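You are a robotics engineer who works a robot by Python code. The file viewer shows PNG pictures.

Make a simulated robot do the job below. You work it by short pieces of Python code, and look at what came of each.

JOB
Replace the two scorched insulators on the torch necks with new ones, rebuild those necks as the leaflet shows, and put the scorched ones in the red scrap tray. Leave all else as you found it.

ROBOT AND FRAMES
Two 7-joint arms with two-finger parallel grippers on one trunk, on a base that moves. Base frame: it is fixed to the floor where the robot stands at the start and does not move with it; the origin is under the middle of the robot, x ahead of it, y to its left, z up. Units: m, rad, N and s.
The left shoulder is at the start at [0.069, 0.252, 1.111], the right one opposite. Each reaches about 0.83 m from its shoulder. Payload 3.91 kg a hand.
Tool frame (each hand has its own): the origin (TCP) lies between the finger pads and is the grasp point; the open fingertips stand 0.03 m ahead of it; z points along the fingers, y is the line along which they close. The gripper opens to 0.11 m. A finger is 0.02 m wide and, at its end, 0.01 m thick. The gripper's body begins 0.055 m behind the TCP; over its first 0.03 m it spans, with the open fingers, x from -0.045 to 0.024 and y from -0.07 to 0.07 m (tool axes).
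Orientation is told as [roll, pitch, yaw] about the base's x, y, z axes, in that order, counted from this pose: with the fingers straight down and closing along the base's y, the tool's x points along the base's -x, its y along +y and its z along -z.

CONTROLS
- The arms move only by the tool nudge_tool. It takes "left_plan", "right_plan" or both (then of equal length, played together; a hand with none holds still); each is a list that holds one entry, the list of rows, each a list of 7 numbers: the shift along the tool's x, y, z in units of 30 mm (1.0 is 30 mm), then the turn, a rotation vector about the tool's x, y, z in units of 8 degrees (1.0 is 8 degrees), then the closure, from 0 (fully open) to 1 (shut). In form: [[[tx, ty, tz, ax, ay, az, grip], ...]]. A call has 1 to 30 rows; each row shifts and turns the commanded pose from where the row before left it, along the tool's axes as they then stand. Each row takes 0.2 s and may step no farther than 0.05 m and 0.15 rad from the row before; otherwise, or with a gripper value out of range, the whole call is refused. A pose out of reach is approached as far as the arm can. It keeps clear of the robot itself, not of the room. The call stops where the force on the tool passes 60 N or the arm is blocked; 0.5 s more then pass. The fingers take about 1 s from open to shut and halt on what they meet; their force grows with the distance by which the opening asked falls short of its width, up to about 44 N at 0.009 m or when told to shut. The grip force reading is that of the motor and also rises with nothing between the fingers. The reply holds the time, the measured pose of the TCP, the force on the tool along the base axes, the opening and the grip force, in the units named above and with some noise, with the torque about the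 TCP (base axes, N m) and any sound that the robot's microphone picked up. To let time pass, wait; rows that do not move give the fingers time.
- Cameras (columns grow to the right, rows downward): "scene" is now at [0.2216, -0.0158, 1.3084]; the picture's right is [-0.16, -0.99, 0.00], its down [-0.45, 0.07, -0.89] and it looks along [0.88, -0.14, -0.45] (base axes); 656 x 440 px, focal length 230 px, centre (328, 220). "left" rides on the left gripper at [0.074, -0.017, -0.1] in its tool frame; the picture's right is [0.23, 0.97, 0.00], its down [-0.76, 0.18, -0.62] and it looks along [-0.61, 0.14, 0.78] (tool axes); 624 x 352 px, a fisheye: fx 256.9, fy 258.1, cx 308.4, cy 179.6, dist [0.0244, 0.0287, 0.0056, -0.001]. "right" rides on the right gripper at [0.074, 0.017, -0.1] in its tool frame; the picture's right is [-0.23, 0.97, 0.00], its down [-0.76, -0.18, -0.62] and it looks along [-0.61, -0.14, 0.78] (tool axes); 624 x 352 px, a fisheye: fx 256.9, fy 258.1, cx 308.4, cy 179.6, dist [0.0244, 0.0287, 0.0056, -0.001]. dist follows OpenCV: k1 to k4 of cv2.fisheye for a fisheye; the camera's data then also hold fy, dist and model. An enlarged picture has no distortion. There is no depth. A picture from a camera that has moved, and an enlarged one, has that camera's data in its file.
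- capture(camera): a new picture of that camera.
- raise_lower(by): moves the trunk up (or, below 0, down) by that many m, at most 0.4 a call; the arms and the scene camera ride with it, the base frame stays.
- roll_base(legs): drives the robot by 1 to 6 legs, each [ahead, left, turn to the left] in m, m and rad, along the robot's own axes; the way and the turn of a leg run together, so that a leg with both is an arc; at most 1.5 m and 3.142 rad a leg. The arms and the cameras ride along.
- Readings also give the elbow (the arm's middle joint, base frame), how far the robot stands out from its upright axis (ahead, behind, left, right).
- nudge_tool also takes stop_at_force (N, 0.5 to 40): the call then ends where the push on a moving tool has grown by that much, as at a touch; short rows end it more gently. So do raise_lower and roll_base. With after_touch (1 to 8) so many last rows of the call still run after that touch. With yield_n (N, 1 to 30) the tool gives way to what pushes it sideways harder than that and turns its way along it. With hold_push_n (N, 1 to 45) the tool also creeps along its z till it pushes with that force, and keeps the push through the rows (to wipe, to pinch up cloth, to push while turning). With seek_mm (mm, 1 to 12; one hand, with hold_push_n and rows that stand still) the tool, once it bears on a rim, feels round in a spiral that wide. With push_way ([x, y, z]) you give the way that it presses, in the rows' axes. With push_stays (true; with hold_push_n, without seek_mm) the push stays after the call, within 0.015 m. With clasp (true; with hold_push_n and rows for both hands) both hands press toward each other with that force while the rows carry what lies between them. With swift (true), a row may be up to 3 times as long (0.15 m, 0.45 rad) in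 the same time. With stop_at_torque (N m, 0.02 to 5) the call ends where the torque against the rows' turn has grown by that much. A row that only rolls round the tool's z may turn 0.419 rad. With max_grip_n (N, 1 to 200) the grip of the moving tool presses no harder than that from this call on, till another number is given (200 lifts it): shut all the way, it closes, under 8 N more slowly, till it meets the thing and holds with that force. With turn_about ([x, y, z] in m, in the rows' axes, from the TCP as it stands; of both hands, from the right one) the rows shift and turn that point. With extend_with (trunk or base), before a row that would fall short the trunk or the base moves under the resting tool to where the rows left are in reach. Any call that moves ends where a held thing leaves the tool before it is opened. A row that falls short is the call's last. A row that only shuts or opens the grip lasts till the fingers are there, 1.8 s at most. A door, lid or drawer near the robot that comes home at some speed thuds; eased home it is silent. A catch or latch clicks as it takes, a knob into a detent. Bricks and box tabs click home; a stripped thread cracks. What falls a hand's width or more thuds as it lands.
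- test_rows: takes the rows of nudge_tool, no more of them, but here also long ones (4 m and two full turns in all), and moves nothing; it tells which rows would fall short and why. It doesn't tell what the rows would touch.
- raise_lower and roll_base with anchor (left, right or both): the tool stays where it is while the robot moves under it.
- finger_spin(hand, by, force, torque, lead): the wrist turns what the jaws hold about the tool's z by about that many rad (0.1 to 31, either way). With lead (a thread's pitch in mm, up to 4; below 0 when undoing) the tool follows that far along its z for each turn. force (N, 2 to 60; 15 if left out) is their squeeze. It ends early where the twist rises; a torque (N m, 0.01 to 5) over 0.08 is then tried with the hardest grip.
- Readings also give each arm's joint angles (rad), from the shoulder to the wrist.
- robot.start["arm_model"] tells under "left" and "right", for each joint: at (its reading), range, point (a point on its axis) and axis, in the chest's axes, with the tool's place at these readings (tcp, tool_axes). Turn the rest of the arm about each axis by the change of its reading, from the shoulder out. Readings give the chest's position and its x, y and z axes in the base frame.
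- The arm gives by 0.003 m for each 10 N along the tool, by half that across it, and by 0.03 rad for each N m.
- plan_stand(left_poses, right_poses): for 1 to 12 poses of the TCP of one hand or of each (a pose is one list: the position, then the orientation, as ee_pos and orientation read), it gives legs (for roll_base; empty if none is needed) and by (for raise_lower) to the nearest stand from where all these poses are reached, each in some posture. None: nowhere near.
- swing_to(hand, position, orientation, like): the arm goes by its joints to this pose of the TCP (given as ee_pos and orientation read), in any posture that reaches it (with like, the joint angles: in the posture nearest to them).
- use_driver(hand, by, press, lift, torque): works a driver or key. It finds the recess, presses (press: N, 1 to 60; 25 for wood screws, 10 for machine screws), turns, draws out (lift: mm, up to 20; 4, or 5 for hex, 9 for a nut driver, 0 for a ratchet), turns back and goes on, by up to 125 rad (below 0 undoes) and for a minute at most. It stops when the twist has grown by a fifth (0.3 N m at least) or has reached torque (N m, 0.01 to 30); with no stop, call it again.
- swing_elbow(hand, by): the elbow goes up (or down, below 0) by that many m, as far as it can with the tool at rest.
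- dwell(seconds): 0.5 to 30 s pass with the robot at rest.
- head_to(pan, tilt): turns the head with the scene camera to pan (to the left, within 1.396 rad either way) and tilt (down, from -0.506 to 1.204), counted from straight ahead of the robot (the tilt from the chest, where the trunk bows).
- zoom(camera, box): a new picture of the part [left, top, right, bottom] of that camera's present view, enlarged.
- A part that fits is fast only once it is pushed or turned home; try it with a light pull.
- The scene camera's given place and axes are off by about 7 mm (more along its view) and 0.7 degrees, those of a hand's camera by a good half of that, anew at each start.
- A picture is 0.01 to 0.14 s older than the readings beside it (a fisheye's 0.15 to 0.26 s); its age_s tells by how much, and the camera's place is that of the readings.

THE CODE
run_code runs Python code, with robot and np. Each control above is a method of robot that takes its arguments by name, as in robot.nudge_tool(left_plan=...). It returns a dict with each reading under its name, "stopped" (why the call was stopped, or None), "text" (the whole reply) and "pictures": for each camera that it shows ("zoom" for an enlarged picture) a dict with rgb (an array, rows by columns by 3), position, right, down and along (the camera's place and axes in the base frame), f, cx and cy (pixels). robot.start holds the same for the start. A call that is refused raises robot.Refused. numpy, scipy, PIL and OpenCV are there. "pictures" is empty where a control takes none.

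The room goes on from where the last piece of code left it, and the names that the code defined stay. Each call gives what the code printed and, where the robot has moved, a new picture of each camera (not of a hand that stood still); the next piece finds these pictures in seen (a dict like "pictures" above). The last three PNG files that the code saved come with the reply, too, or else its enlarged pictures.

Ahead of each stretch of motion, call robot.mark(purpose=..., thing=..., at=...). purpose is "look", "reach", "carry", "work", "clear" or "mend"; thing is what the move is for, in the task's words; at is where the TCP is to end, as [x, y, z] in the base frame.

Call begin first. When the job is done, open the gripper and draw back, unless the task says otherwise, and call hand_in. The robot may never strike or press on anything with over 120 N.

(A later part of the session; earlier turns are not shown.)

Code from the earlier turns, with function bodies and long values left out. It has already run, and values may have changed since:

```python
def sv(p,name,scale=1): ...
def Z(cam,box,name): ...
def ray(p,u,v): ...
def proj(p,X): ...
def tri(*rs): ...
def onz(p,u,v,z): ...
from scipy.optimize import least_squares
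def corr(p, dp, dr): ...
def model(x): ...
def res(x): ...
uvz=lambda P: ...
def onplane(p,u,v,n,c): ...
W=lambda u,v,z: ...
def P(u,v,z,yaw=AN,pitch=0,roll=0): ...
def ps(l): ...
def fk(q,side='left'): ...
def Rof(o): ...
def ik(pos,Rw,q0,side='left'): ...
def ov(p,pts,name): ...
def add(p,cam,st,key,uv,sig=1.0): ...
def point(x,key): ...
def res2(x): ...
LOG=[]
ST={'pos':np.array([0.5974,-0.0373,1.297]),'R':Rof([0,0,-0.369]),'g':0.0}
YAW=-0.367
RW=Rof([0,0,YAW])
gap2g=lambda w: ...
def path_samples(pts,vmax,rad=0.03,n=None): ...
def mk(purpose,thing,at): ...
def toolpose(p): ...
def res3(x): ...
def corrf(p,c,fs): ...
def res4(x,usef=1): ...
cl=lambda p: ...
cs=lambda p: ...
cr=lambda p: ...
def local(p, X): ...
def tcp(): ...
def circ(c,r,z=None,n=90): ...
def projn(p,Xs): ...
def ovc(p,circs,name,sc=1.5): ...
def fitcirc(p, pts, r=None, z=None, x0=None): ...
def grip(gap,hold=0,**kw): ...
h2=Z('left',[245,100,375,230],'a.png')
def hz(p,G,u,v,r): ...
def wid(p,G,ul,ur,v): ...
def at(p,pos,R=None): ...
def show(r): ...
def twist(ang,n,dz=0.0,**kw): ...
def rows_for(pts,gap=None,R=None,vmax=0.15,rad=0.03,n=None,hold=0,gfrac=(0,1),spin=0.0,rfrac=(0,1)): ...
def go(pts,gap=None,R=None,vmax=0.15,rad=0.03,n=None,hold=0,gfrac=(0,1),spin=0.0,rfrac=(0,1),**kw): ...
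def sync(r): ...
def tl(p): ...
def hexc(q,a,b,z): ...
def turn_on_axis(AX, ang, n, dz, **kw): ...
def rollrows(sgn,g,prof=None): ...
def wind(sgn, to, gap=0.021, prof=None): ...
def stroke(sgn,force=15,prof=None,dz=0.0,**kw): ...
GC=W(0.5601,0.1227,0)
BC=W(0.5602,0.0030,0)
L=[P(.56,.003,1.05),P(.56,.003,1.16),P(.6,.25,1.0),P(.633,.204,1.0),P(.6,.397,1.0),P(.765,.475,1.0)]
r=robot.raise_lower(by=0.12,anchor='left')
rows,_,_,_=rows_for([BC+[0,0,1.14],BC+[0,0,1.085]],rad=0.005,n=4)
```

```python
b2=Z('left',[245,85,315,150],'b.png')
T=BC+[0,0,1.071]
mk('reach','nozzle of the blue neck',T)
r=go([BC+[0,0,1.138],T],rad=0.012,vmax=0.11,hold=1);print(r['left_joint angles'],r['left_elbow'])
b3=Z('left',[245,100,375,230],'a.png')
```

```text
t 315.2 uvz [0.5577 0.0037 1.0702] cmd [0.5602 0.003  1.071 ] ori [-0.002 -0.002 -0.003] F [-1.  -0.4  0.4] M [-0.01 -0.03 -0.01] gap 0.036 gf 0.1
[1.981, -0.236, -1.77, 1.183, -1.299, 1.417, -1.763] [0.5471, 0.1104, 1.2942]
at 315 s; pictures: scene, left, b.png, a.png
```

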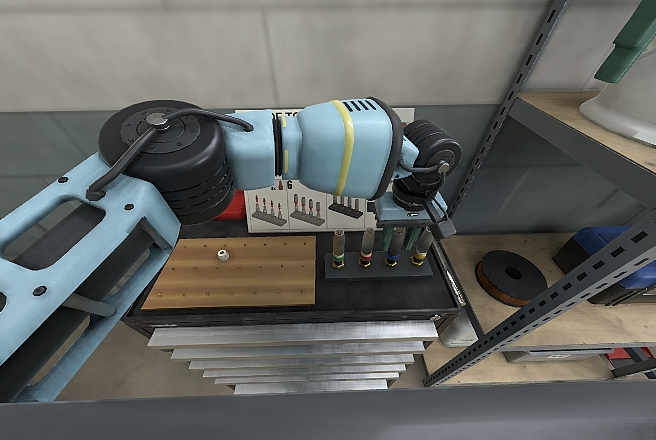

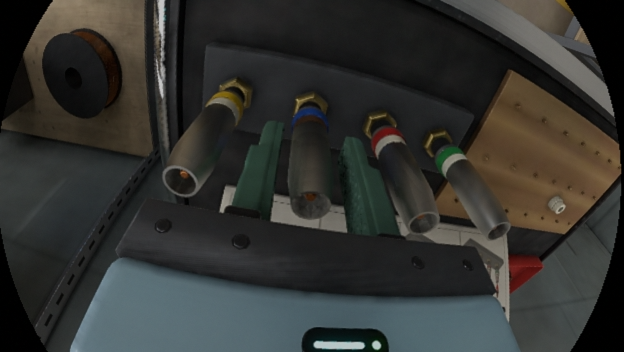

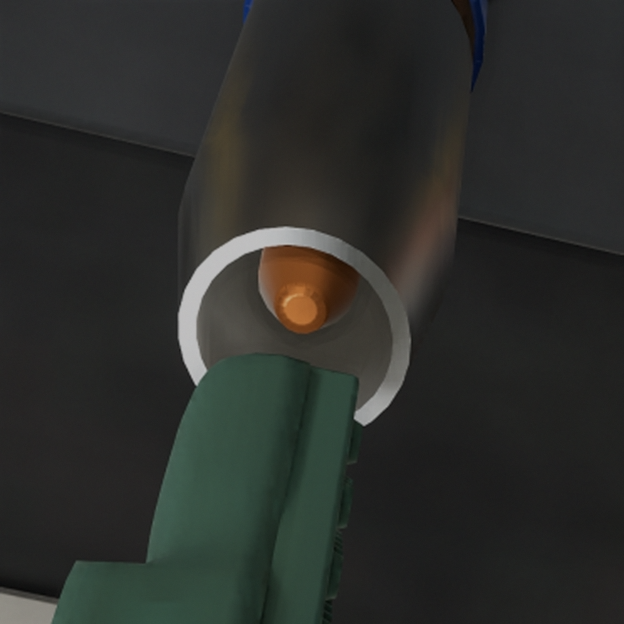

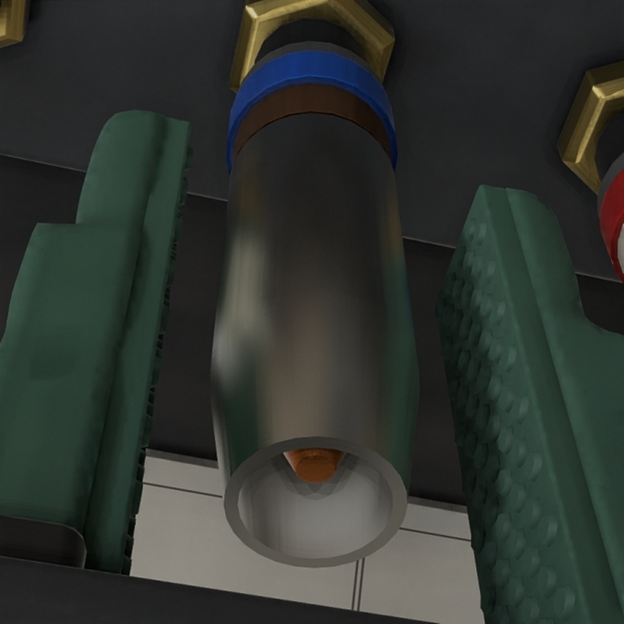

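```python
def noz(p,top,bot):
    # axis upright in the tool frame: top rim points and points on the lower edge, 63 mm apart
    q=tl(p)
    def f(x): return [np.hypot(*(onz(q,u,v,x[2])[:2]-x[:2]))-0.0091 for u,v in top]+[np.hypot(*(onz(q,u,v,x[2]+0.063)[:2]-x[:2]))-0.0115 for u,v in bot]
    s=least_squares(f,[0,0,-0.018],x_scale=.001);return s.x,np.abs(s.fun).max()
ref,_=noz(h2,[(234,483),(419,483),(327,417),(327,549)],[(320,96),(260,118),(380,122)]);print(ref,_)
c,_=noz(b3,[(223,503),(408,503),(316,436),(316,568)],[(313,112),(255,134),(372,136)]);print(c,_)
dl=ST['R']@np.r_[(c-ref)[:2],0];print(uvz(dl))
T=ST['pos']+np.clip(dl,-0.004,0.004)
BC=T*[1,1,0];print('BC',uvz(BC))
mk('reach','nozzle of the blue neck',T)
r=go([T],gap=0.029,n=2,max_grip_n=30)
r=grip(0.0,hold=1)
b4=Z('left',[245,100,375,230],'a.png')
```

```text
[-0.001   0.0001 -0.0197] 0.0002512612687845875
[-0.0032 -0.0004 -0.0204] 0.00015665695828867912
[ 0.0021 -0.0005  0.    ]
BC [0.5623 0.0025 0.    ]
t 316.0 uvz [0.5611 0.0041 1.0724] cmd [0.5623 0.0025 1.071 ] ori [-0.002  0.    -0.003] F [-0.2 -0.9  0.4] M [ 0.01 -0.04  0.01] gap 0.0285 gf 0.1
t 317.0 uvz [0.5632 0.0034 1.0713] cmd [0.5623 0.0025 1.071 ] ori [-0.001  0.    -0.003] F [ 0.4 -1.   0.3] M [ 0.02  0.01 -0.02] gap 0.0226 gf 29.1
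at 317 s; pictures: scene, left, a.png
```

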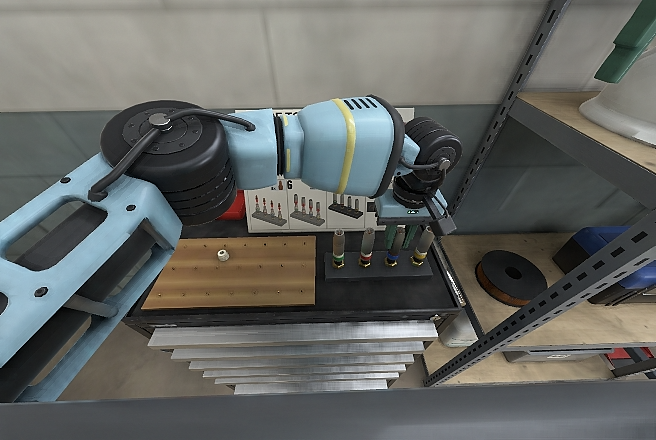

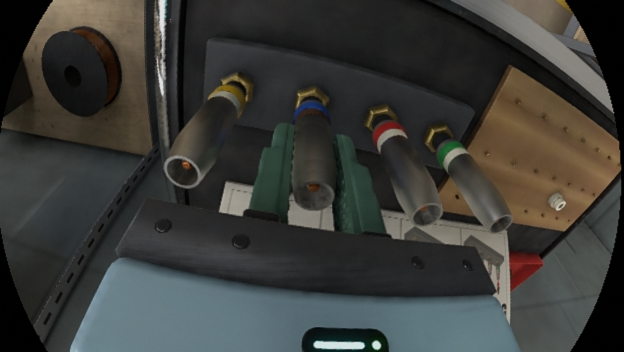

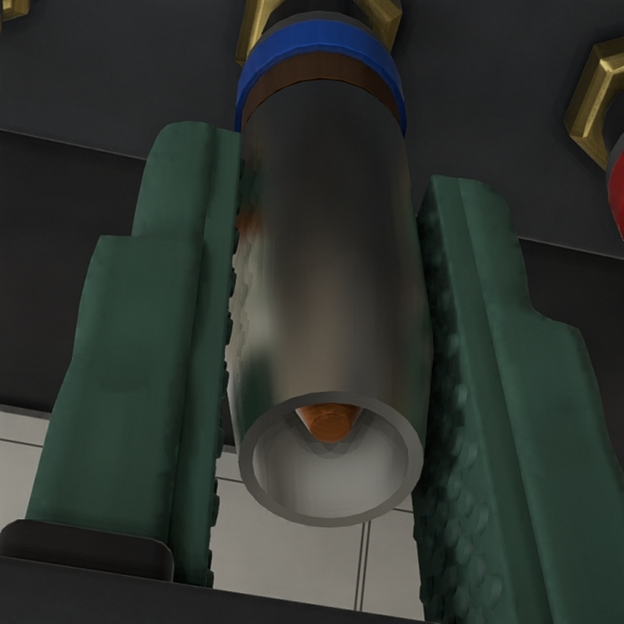

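```python
mk('work','nozzle of the blue neck',BC+[0,0,1.15])
r=go([BC+[0,0,1.150]],vmax=0.06)
b5=Z('left',[260,60,370,170],'a.png')
w=Z('scene',[370,205,440,275],'b.png')
```

```text
t 319.3 uvz [0.5601 0.004  1.1505] cmd [0.5623 0.0025 1.15  ] ori [-0.003  0.    -0.003] F [ 0.7  0.6 -0.7] M [0.02 0.01 0.  ] gap 0.0226 gf 29.7
    ['heard: pop']
at 319 s; pictures: scene, left, a.png, b.png
```

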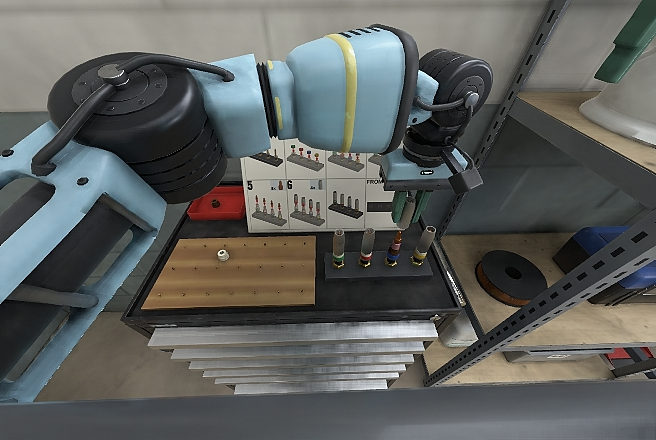

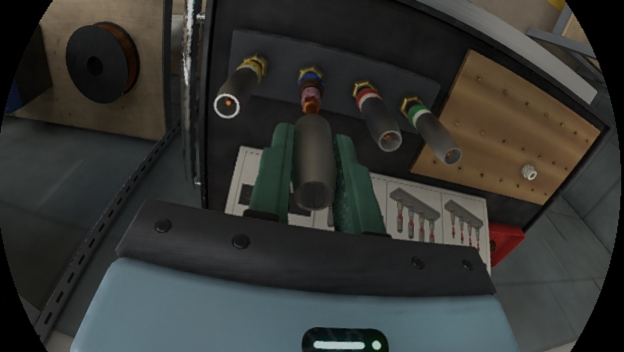

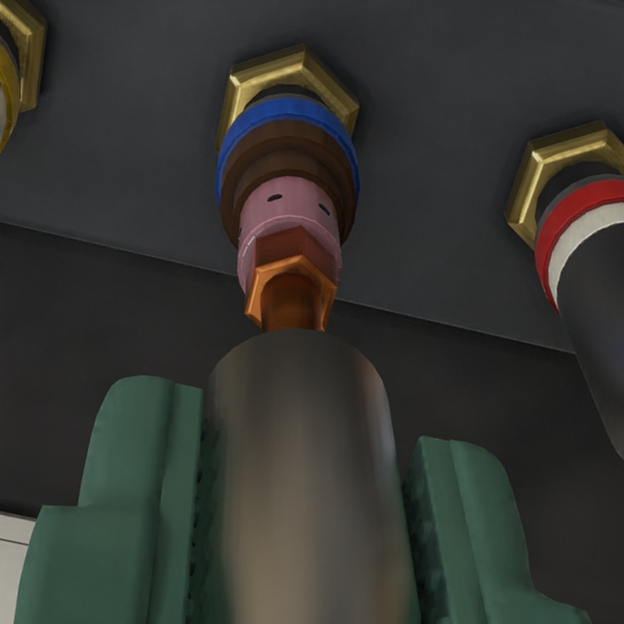

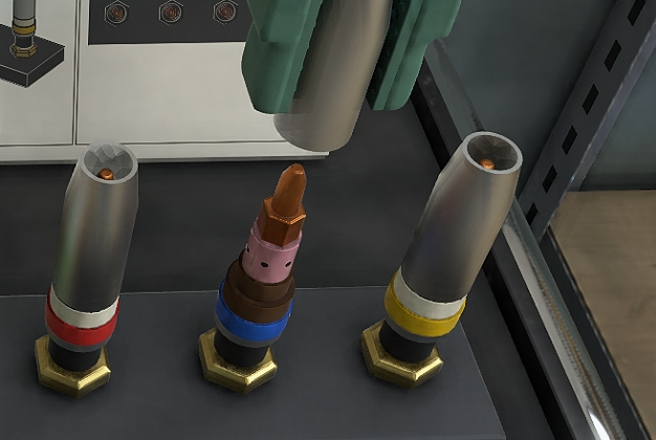

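```python
PN=W(0.6335,0.2045,0)
mk('carry','nozzle of the blue neck',PN+[0,0,1.011])
r=go([PN+[0,0,1.152],PN+[0,0,1.022]],rad=0.05,vmax=0.17);print(r['left_joint angles'],r['left_elbow'])
if np.linalg.norm(np.array(r['left_ee_pos'])-ST['pos'])<0.005:
    r=go([PN+[0,0,1.005]],n=6,stop_at_force=3)
b6=Z('left',[245,100,375,230],'a.png')
k5=Z('left',[320,0,560,200],'b.png')
```

```text
t 322.7 uvz [0.6346 0.2062 1.0231] cmd [0.6335 0.2045 1.022 ] ori [-0.003  0.    -0.003] F [-0.5  0.  -1. ] M [ 0.02 -0.02  0.01] gap 0.0226 gf 29.1
[1.901, 0.284, -1.831, 1.473, -1.429, 1.356, -1.983] [0.6237, 0.2658, 1.2746]
t 324.4 uvz [0.6332 0.2054 1.011 ] cmd [0.6335 0.2045 1.011 ] ori [-0.003  0.    -0.003] F [0.2 0.2 0.1] M [0.01 0.06 0.02] gap 0.0226 gf 29.4
    ["stopped in row 6 (left hand): the force on the tool changed by as much as was asked; the commanded pose now lies on the row's line, as far along as the tool got"]
at 324 s; pictures: scene, left, a.png, b.png
```

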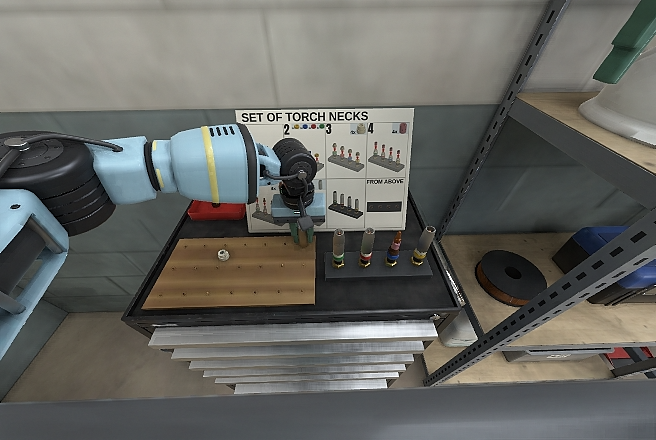

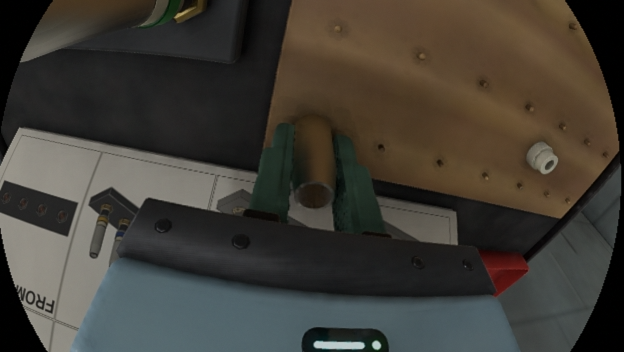

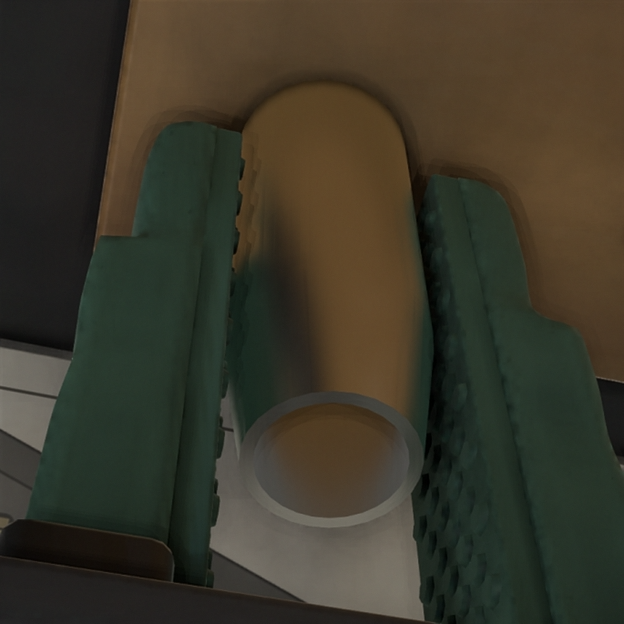

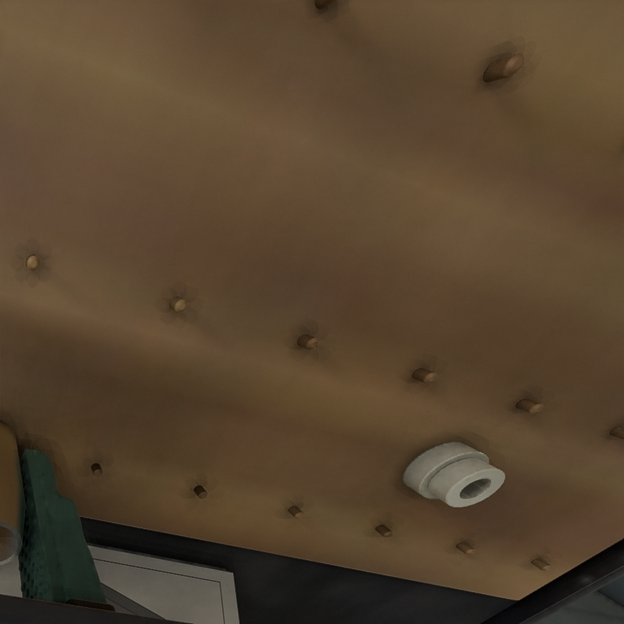

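```python
NP2=ST['pos'].copy()
mk('clear','nozzle of the blue neck',PN+[0,0,1.08])
r=grip(0.034)
BA=W(0.5612,0.0025,0)
T=BA+[0,0,1.0845]
mk('reach','contact tip of the blue neck',T)
pts=[PN+[0,0,1.14],BA+[0,0,1.14],T]
kw=dict(rad=[0.05,0.02],gap=0.023,gfrac=(0.3,0.7),vmax=0.16,spin=-1.047,rfrac=(0.35,0.85))
rows,_,_,_=rows_for(pts,**kw);print(len(rows),np.abs(np.array(rows)[:,5]).max()*np.radians(8))
print(robot.test_rows(left_plan=[rows+[[0,0,0,0,0,-5.585/4/np.radians(8),1]]*4])['text'])
```

```text
t 324.9 uvz [0.6332 0.2054 1.011 ] cmd [0.6335 0.2045 1.011 ] ori [-0.003  0.    -0.003] F [-0.1  0.2 -0.3] M [ 0.03 -0.02  0.  ] gap 0.0339 gf 0.1
18 0.14466983539094647
every row is in reach
at 325 s; pictures: scene, left
```

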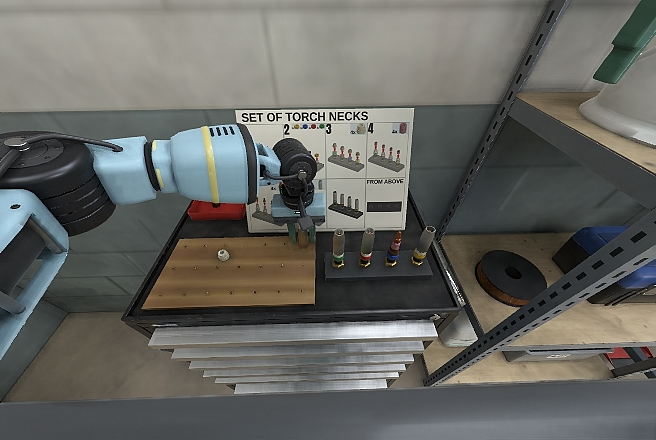

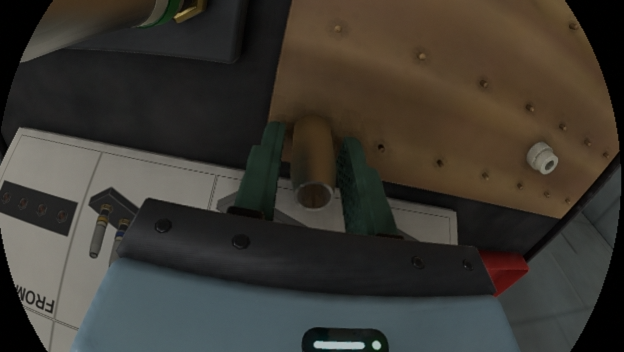

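```python
r=go(pts,hold=1,**kw);print(r['left_joint angles'],r['left_elbow'])
b7=Z('left',[265,100,355,190],'a.png')
```

```text
t 328.9 uvz [0.5593 0.0051 1.0855] cmd [0.5612 0.0025 1.0845] ori [ 0.003  0.002 -1.049] F [0.  0.8 0.5] M [-0.   -0.02  0.  ] gap 0.0227 gf 0.1
[1.92, -0.234, -1.662, 1.159, -1.395, 1.518, -2.806] [0.5497, 0.1109, 1.2855]
at 329 s; pictures: scene, left, a.png
```

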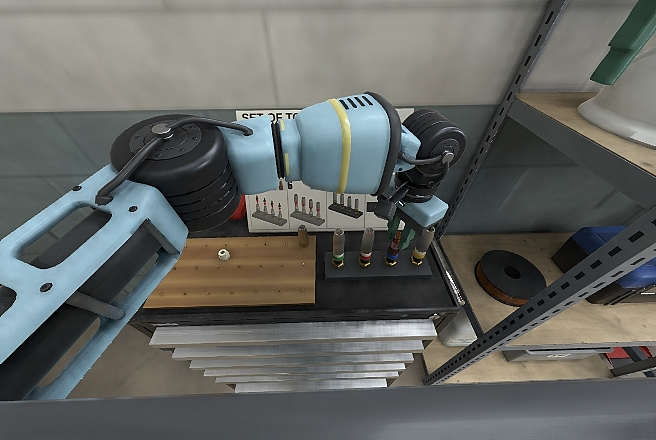

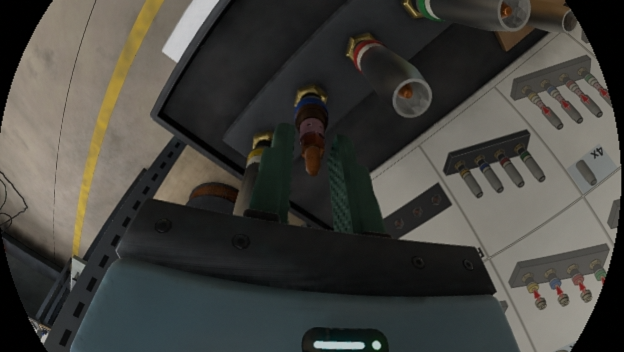

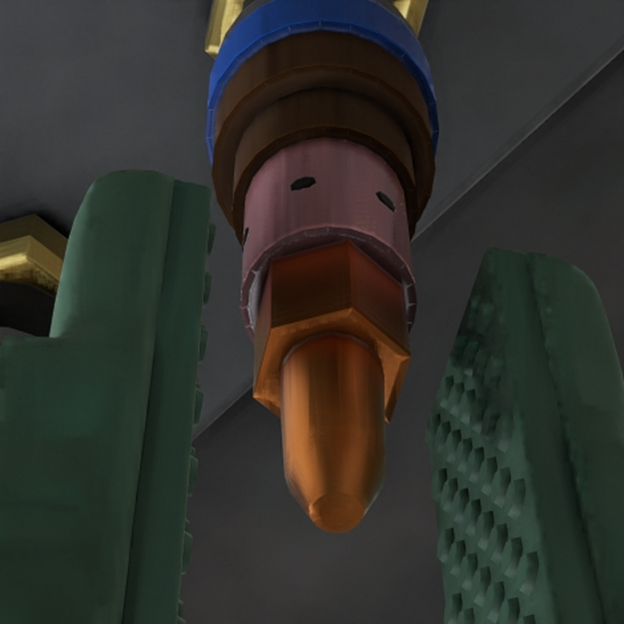

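```python
mk('work','contact tip of the blue neck',BA+[0,0,1.089])
PROF1=np.array([0.1,0.15,0.2,0.3]+[0.41]*11+[0.2,0.125]);PROF=np.array([0.2,0.338]+[0.41]*11+[0.337,0.2]);print(PROF1.sum(),PROF.sum())
r=stroke(-1,force=200,prof=PROF1,dz=0.0006,stop_at_torque=0.5);print(r['left_joint angles'],r['left_elbow'])
b8=Z('left',[265,100,355,190],'a.png')
```

```text
5.584999999999999 5.585000000000001
t 333.5 uvz [0.5602 0.0043 1.086 ] cmd [0.5612 0.0025 1.0851] ori [ 0.004  0.    -1.746] F [2.6 0.2 0.1] M [-0.    0.03  0.01] gap 0.0119 gf 44.1
[2.096, -0.26, -1.878, 1.168, -1.134, 1.353, 2.73] [0.5346, 0.1072, 1.3301]
at 333 s; pictures: scene, left, a.png
```

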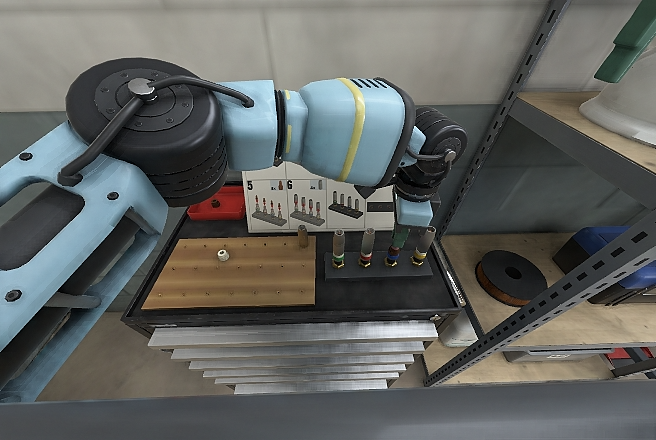

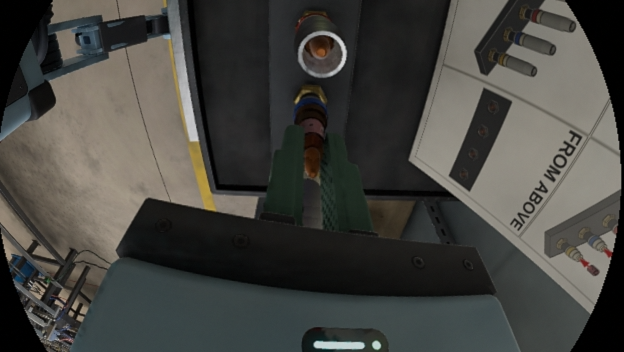

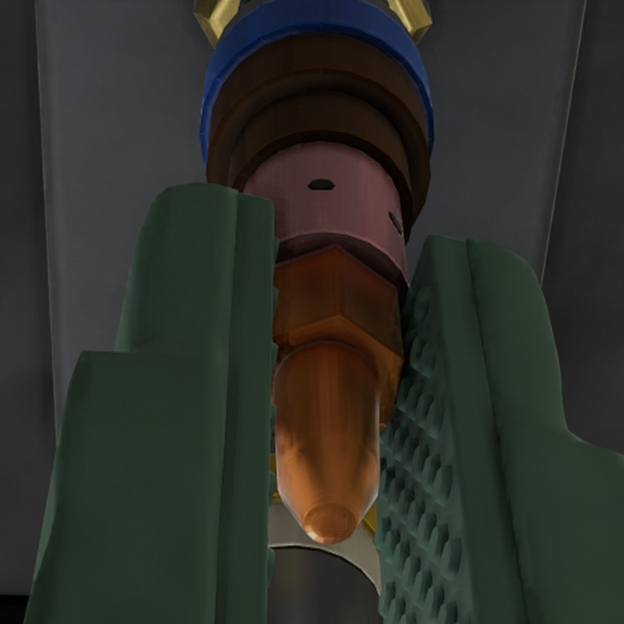

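```python
for i in range(4):
    r=wind(+1,ST['pos']+[0,0,0.0003])
    r=stroke(-1,force=20,dz=0.0006,stop_at_torque=0.3)
    if r['stopped'] or np.linalg.norm(r['left_wrist_force'])>12:break
b9=Z('left',[265,100,355,190],'a.png')
if not r['stopped']:
    r=go([ST['pos']+[0,0,0.007]],n=3,stop_at_force=4)
b10=Z('left',[265,100,355,190],'b.png')
```

```text
t 337.5 uvz [0.5596 0.0036 1.0855] cmd [0.5612 0.0025 1.0854] ori [ 0.002 -0.007 -1.051] F [-0.3 -0.2  0. ] M [ 0.03  0.02 -0.01] gap 0.021 gf 0.1
t 341.7 uvz [0.5596 0.0046 1.0863] cmd [0.5612 0.0025 1.086 ] ori [ 0.002 -0.002 -1.75 ] F [ 2.  -0.6  0. ] M [-0.   -0.14 -0.03] gap 0.0121 gf 21.5
t 345.9 uvz [0.5592 0.0035 1.0857] cmd [0.5612 0.0025 1.0863] ori [-0.004 -0.005 -1.051] F [ 0.2 -0.2 -0.1] M [-0.02  0.    0.  ] gap 0.0214 gf 0.1
t 350.4 uvz [0.5605 0.004  1.0857] cmd [0.5612 0.0025 1.0869] ori [ 0.005  0.    -1.743] F [ 2.4 -1.  -0.2] M [ 0.   -0.03  0.01] gap 0.012 gf 20.8
t 354.5 uvz [0.5593 0.0041 1.0877] cmd [0.5612 0.0025 1.0872] ori [ 0.    -0.001 -1.051] F [-0.6  0.7  0.4] M [-0.03  0.01  0.01] gap 0.0212 gf 0.0
t 358.9 uvz [0.5618 0.0039 1.089 ] cmd [0.5612 0.0025 1.0878] ori [ 0.006  0.    -1.745] F [ 2.4 -2.5  5.5] M [-0.07 -0.05 -0.03] gap 0.0124 gf 21.4
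t 363.3 uvz [0.5596 0.003  1.0871] cmd [0.5612 0.0025 1.0881] ori [-0.001  0.002 -1.047] F [-0.6  0.2  0.1] M [-0.02  0.03  0.02] gap 0.0212 gf 0.1
t 367.8 uvz [0.5599 0.0034 1.0873] cmd [0.5612 0.0025 1.0887] ori [ 0.003 -0.003 -1.742] F [-0.6 -0.4  0. ] M [-0.    0.01 -0.01] gap 0.0122 gf 20.9
t 368.8 uvz [0.5596 0.0043 1.0956] cmd [0.5612 0.0025 1.0957] ori [ 0.003 -0.002 -1.746] F [-1.2 -0.3  0. ] M [-0.01  0.01  0.02] gap 0.0122 gf 20.9
at 369 s; pictures: scene, left, a.png, b.png
```

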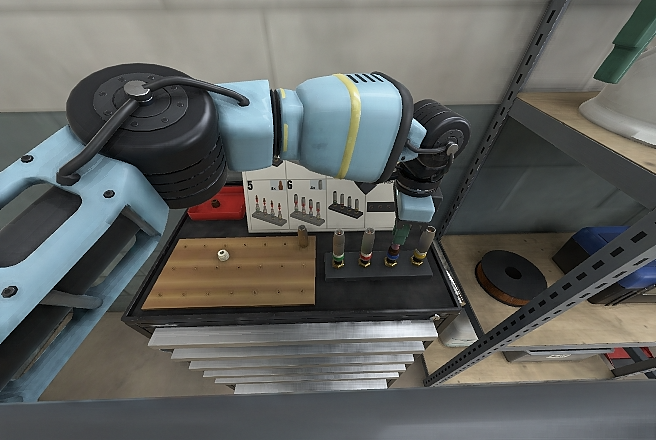

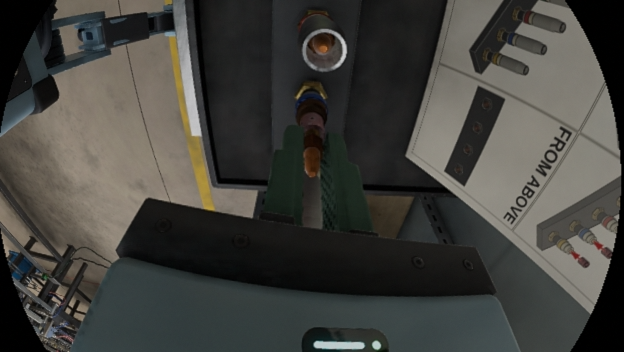

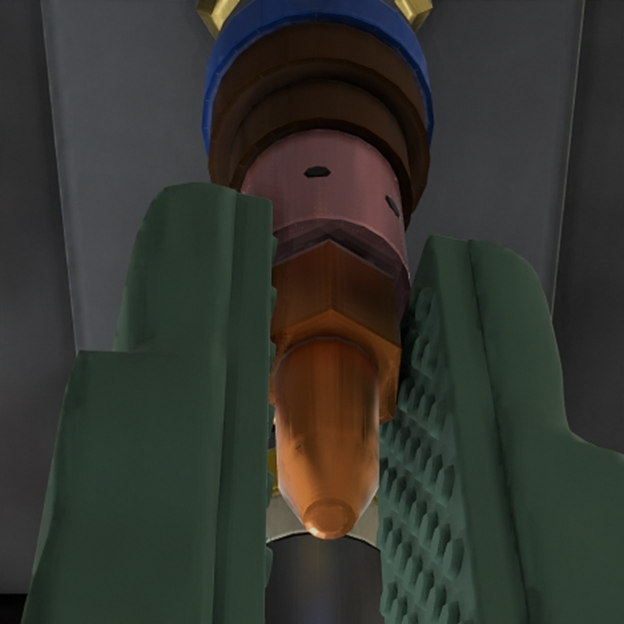

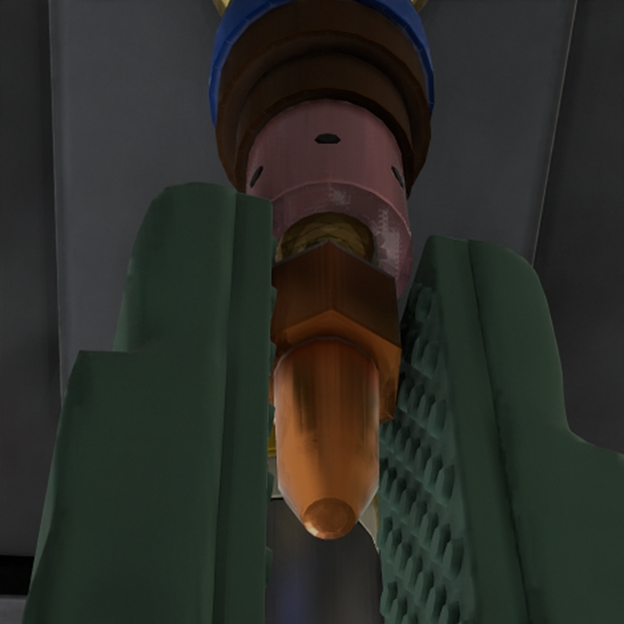

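```python
PT=W(0.600,0.250,0)
mk('carry','contact tip of the blue neck',PT+[0,0,0.999])
spin=-(5.585-1.047)
r=go([BA+[0,0,1.145],PT+[0,0,1.145],PT+[0,0,1.010]],R=RW,spin=spin,rfrac=(0.1,0.72),n=25,rad=[0.018,0.05],swift=True,hold=1);print(r['left_joint angles'],r['left_elbow'])
if np.linalg.norm(np.array(r['left_ee_pos'])-ST['pos'])<0.005:
    r=go([PT+[0,0,0.993]],n=6,stop_at_force=2.5)
b11=Z('left',[265,100,355,190],'a.png')
k6=Z('left',[300,20,540,220],'b.png')
```

```text
t 374.1 uvz [0.5992 0.2521 1.0104] cmd [0.6  0.25 1.01] ori [-0.001 -0.002 -0.001] F [-0.   0.4 -0.3] M [0.01 0.03 0.02] gap 0.0122 gf 21.1
[1.714, 0.476, -1.611, 1.705, -1.639, 1.51, -1.906] [0.6295, 0.3275, 1.2218]
t 375.7 uvz [0.5984 0.2531 0.9986] cmd [0.6    0.25   0.9986] ori [-0.001 -0.002 -0.001] F [-0.2  0.2  0.2] M [ 0.01 -0.04  0.  ] gap 0.0122 gf 20.7
    ["stopped in row 6 (left hand): the force on the tool changed by as much as was asked; the commanded pose now lies on the row's line, as far along as the tool got"]
at 376 s; pictures: scene, left, a.png, b.png
```

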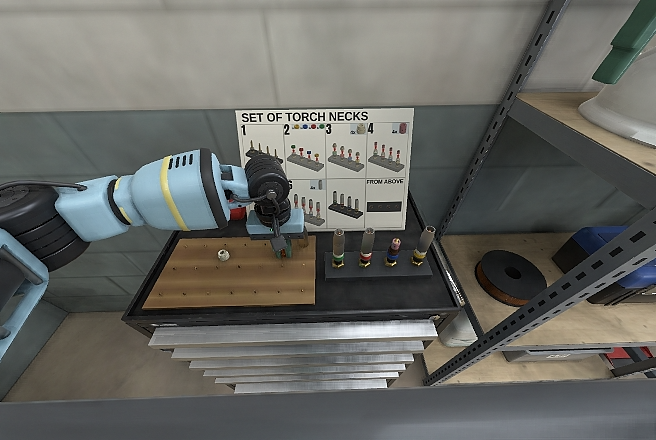

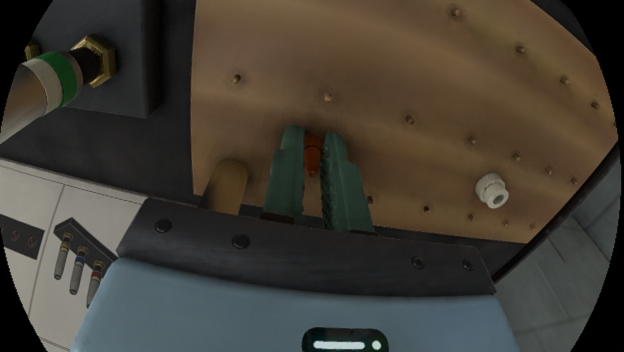

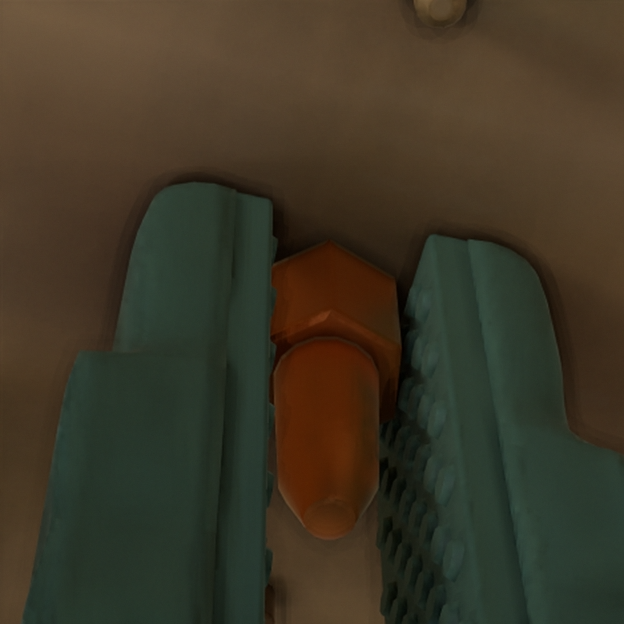

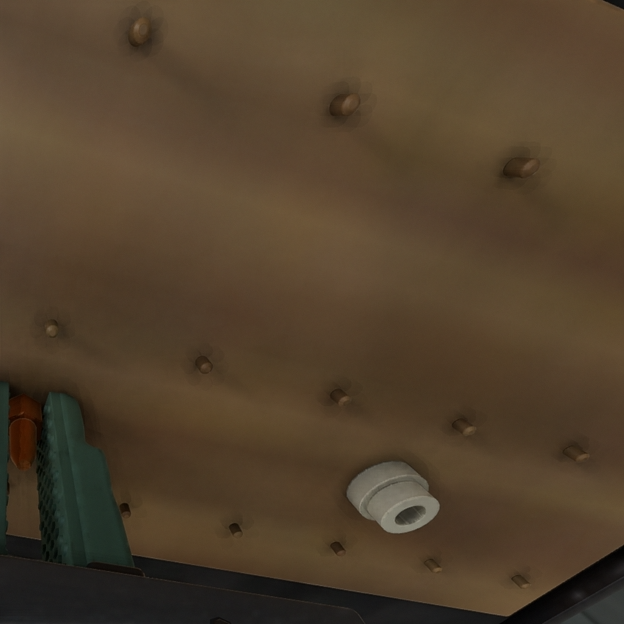

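```python
TP2=ST['pos'].copy()
RT=Rof([-0.001,-0.002,YAW-0.001])
q=at(k6,TP2);print('p11',uvz(onz(q,52,330,0.9715)),'p12',uvz(onz(q,206,367,0.9715)),'B',uvz(onz(q,410,516,0.9832)))
mk('clear','contact tip of the blue neck',PT+[0,0,1.06])
r=grip(0.026)
BC=W(0.5615,0.0020,0)
mk('reach','diffuser of the blue neck',BC+[0,0,1.067])
r=go([PT+[0,0,1.14],BC+[0,0,1.14],BC+[0,0,1.067]],rad=[0.05,0.018],gap=0.029,gfrac=(0.3,0.7),vmax=0.18,hold=1)
b12=Z('left',[265,100,355,190],'a.png')
w=Z('scene',[205,215,345,310],'b.png')
```

```text
p11 [0.5695 0.2515 0.9715] p12 [0.5699 0.3021 0.9715] B [0.6027 0.3983 0.9832]
t 376.3 uvz [0.5996 0.2513 0.999 ] cmd [0.6    0.25   0.9986] ori [-0.001 -0.002 -0.001] F [ 0.2  0.2 -0.1] M [-0.03  0.01 -0.01] gap 0.0263 gf 0.0
t 380.4 uvz [0.56   0.0023 1.067 ] cmd [0.5615 0.002  1.067 ] ori [0.003 0.002 0.002] F [-0.2 -0.2 -0.9] M [ 0.01  0.01 -0.03] gap 0.0284 gf 0.1
at 380 s; pictures: scene, left, a.png, b.png
```

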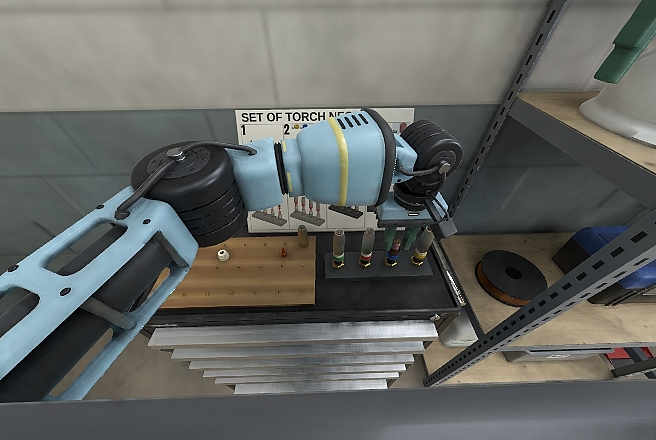

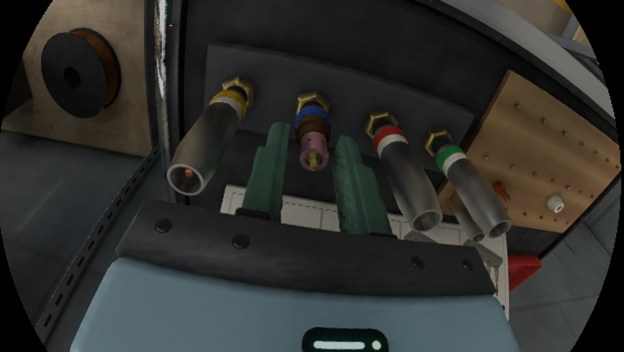

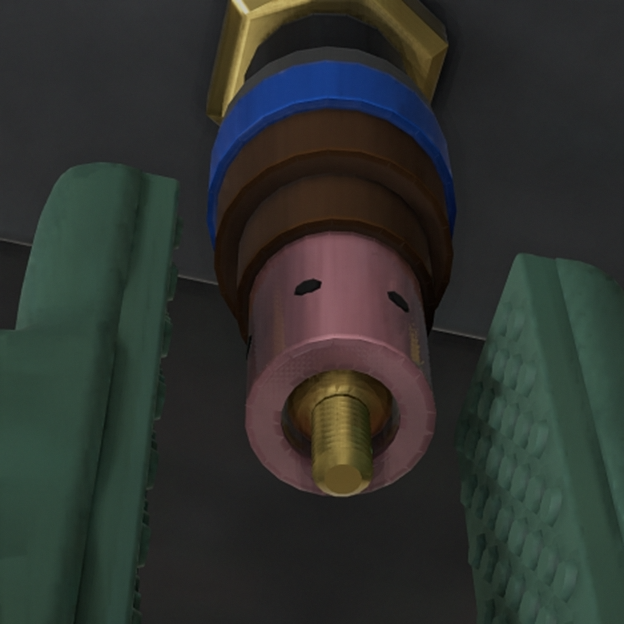

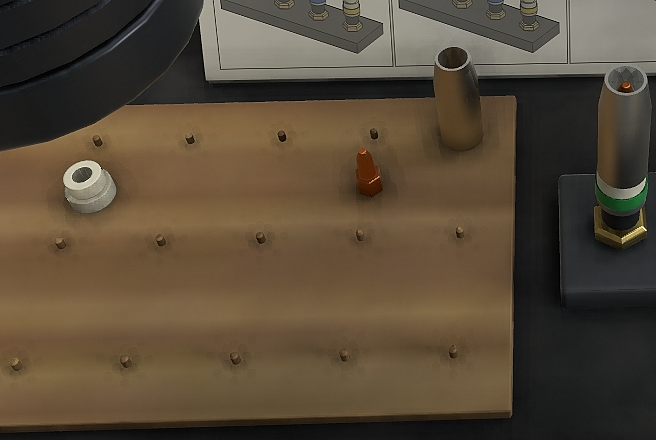

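```python
BC=W(0.5617,0.0029,0)
r=go([BC+[0,0,1.0675]],gap=0.022,n=2,max_grip_n=15)
r=grip(0.0)
b13=Z('left',[265,100,355,190],'b.png')
PD=W(0.5668,0.2525,0)
mk('carry','diffuser of the blue neck',PD+[0,0,0.9995])
r=go([BC+[0,0,1.10]],n=5)
b14=Z('left',[265,100,355,190],'c.png')
if np.linalg.norm(r['left_wrist_force'])<4:
    r=go([BC+[0,0,1.145],PD+[0,0,1.145],PD+[0,0,1.014]],rad=[0.02,0.05],vmax=0.18,hold=1)
b15=Z('left',[265,100,355,190],'a.png')
```

```text
t 381.2 uvz [0.5594 0.0031 1.0686] cmd [0.5617 0.0029 1.0675] ori [0.003 0.002 0.002] F [-0.8  0.4 -0.1] M [ 0.01  0.04 -0.03] gap 0.0222 gf 0.1
t 382.2 uvz [0.5594 0.0031 1.0686] cmd [0.5617 0.0029 1.0675] ori [0.003 0.002 0.002] F [-0.  -0.5  0.3] M [0.04 0.   0.03] gap 0.0154 gf 12.1
t 383.6 uvz [0.5599 0.0034 1.0994] cmd [0.5617 0.0029 1.1   ] ori [0.003 0.002 0.002] F [ 0.2 -0.2 -0.2] M [-0.03 -0.01 -0.01] gap 0.0154 gf 11.8
t 387.2 uvz [0.5677 0.2539 1.0116] cmd [0.5668 0.2525 1.014 ] ori [ 0.    -0.001  0.002] F [ 0.3  0.1 -0.9] M [ 0.03 -0.02 -0.01] gap 0.0154 gf 11.6
at 387 s; pictures: scene, left, b.png, c.png, a.png
```

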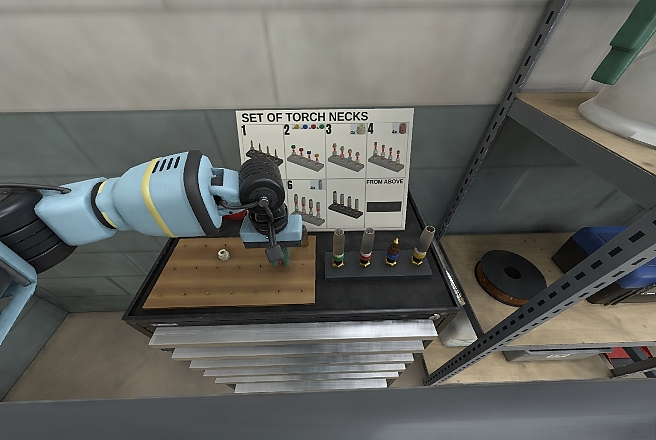

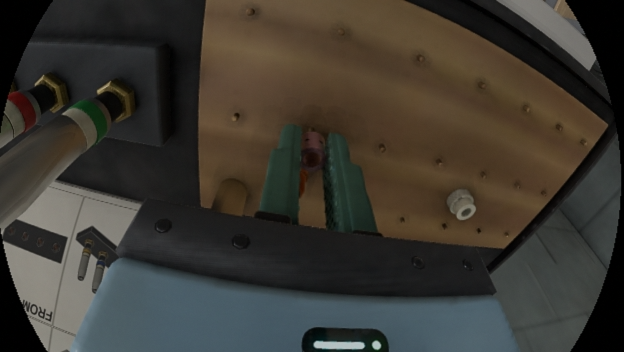

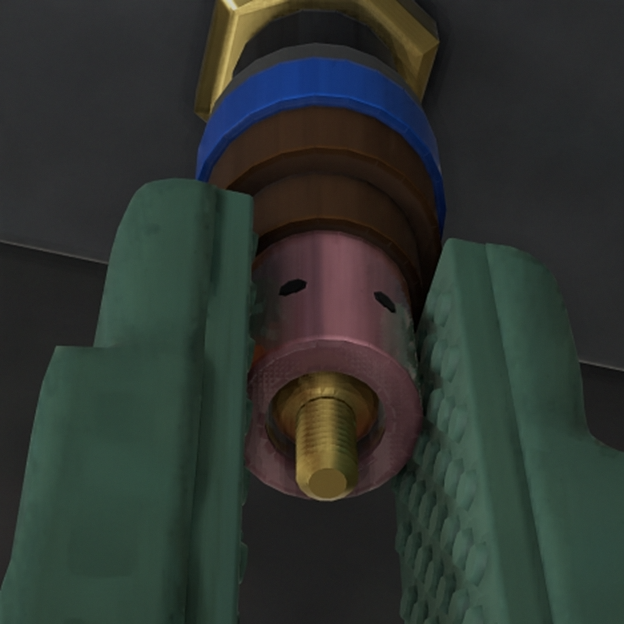

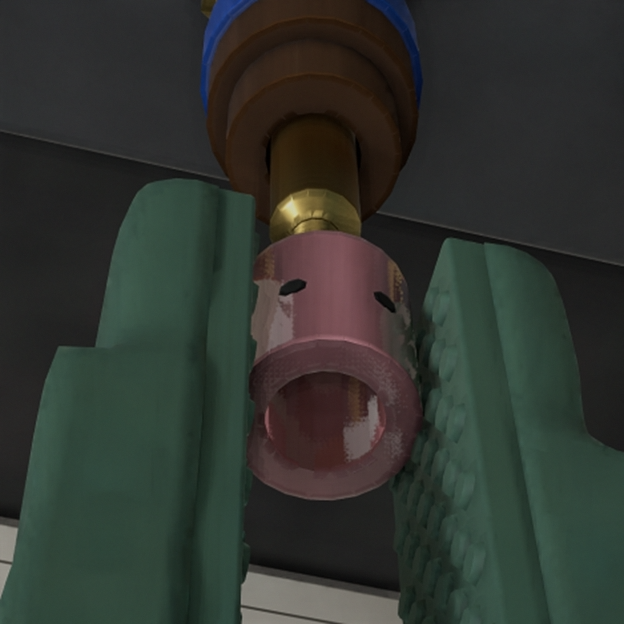

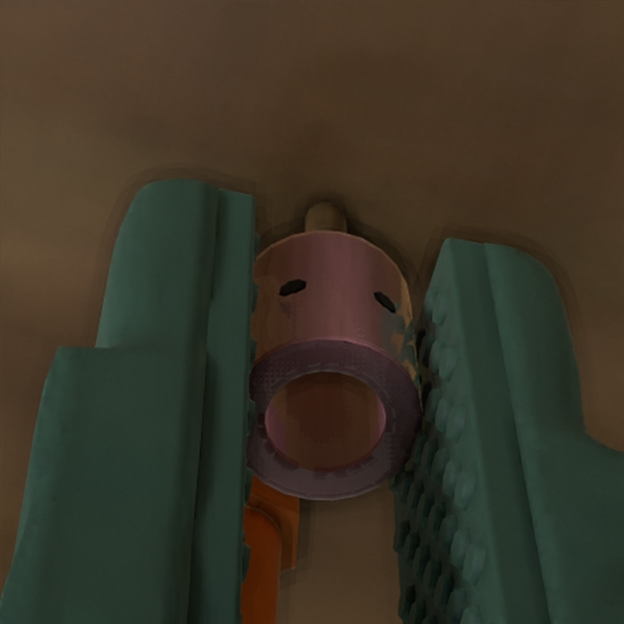

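```python
r=go([PD+W(-0.0005,0.0002,0.994)],n=6,stop_at_force=2.5)
DP2=ST['pos'].copy()
assert r['stopped'] and r['left_ee_pos'][2]<1.003
mk('clear','diffuser of the blue neck',PD+[0,0,1.06])
r=grip(0.028)
mk('reach','scorched insulator of the blue neck',BC+[0,0,1.051])
p=ST['pos'].copy();p[2]=1.14
r=go([p,BC+[0,0,1.14],BC+[0,0,1.0515]],rad=[0.04,0.018],gap=0.034,gfrac=(0.3,0.7),vmax=0.18,hold=1)
b16=Z('left',[265,100,355,190],'a.png')
w=Z('scene',[205,215,345,310],'b.png')
```

```text
t 388.8 uvz [0.5668 0.2546 1.0007] cmd [0.5665 0.2526 1.0007] ori [ 0.    -0.001  0.002] F [-0.5  0.4 -0.1] M [0.01 0.04 0.01] gap 0.0154 gf 11.6
    ["stopped in row 6 (left hand): the force on the tool changed by as much as was asked; the commanded pose now lies on the row's line, as far along as the tool got"]
t 389.4 uvz [0.566  0.2548 0.9995] cmd [0.5665 0.2526 1.0007] ori [ 0.001 -0.002 -0.002] F [-1.  -0.1  0.1] M [-0.02 -0.02  0.01] gap 0.0283 gf 0.0
t 393.5 uvz [0.5607 0.0055 1.0505] cmd [0.5617 0.0029 1.0515] ori [-0.001 -0.002  0.   ] F [-0.5  0.  -0.1] M [-0.03  0.01 -0.02] gap 0.0345 gf 0.0
at 394 s; pictures: scene, left, a.png, b.png
```

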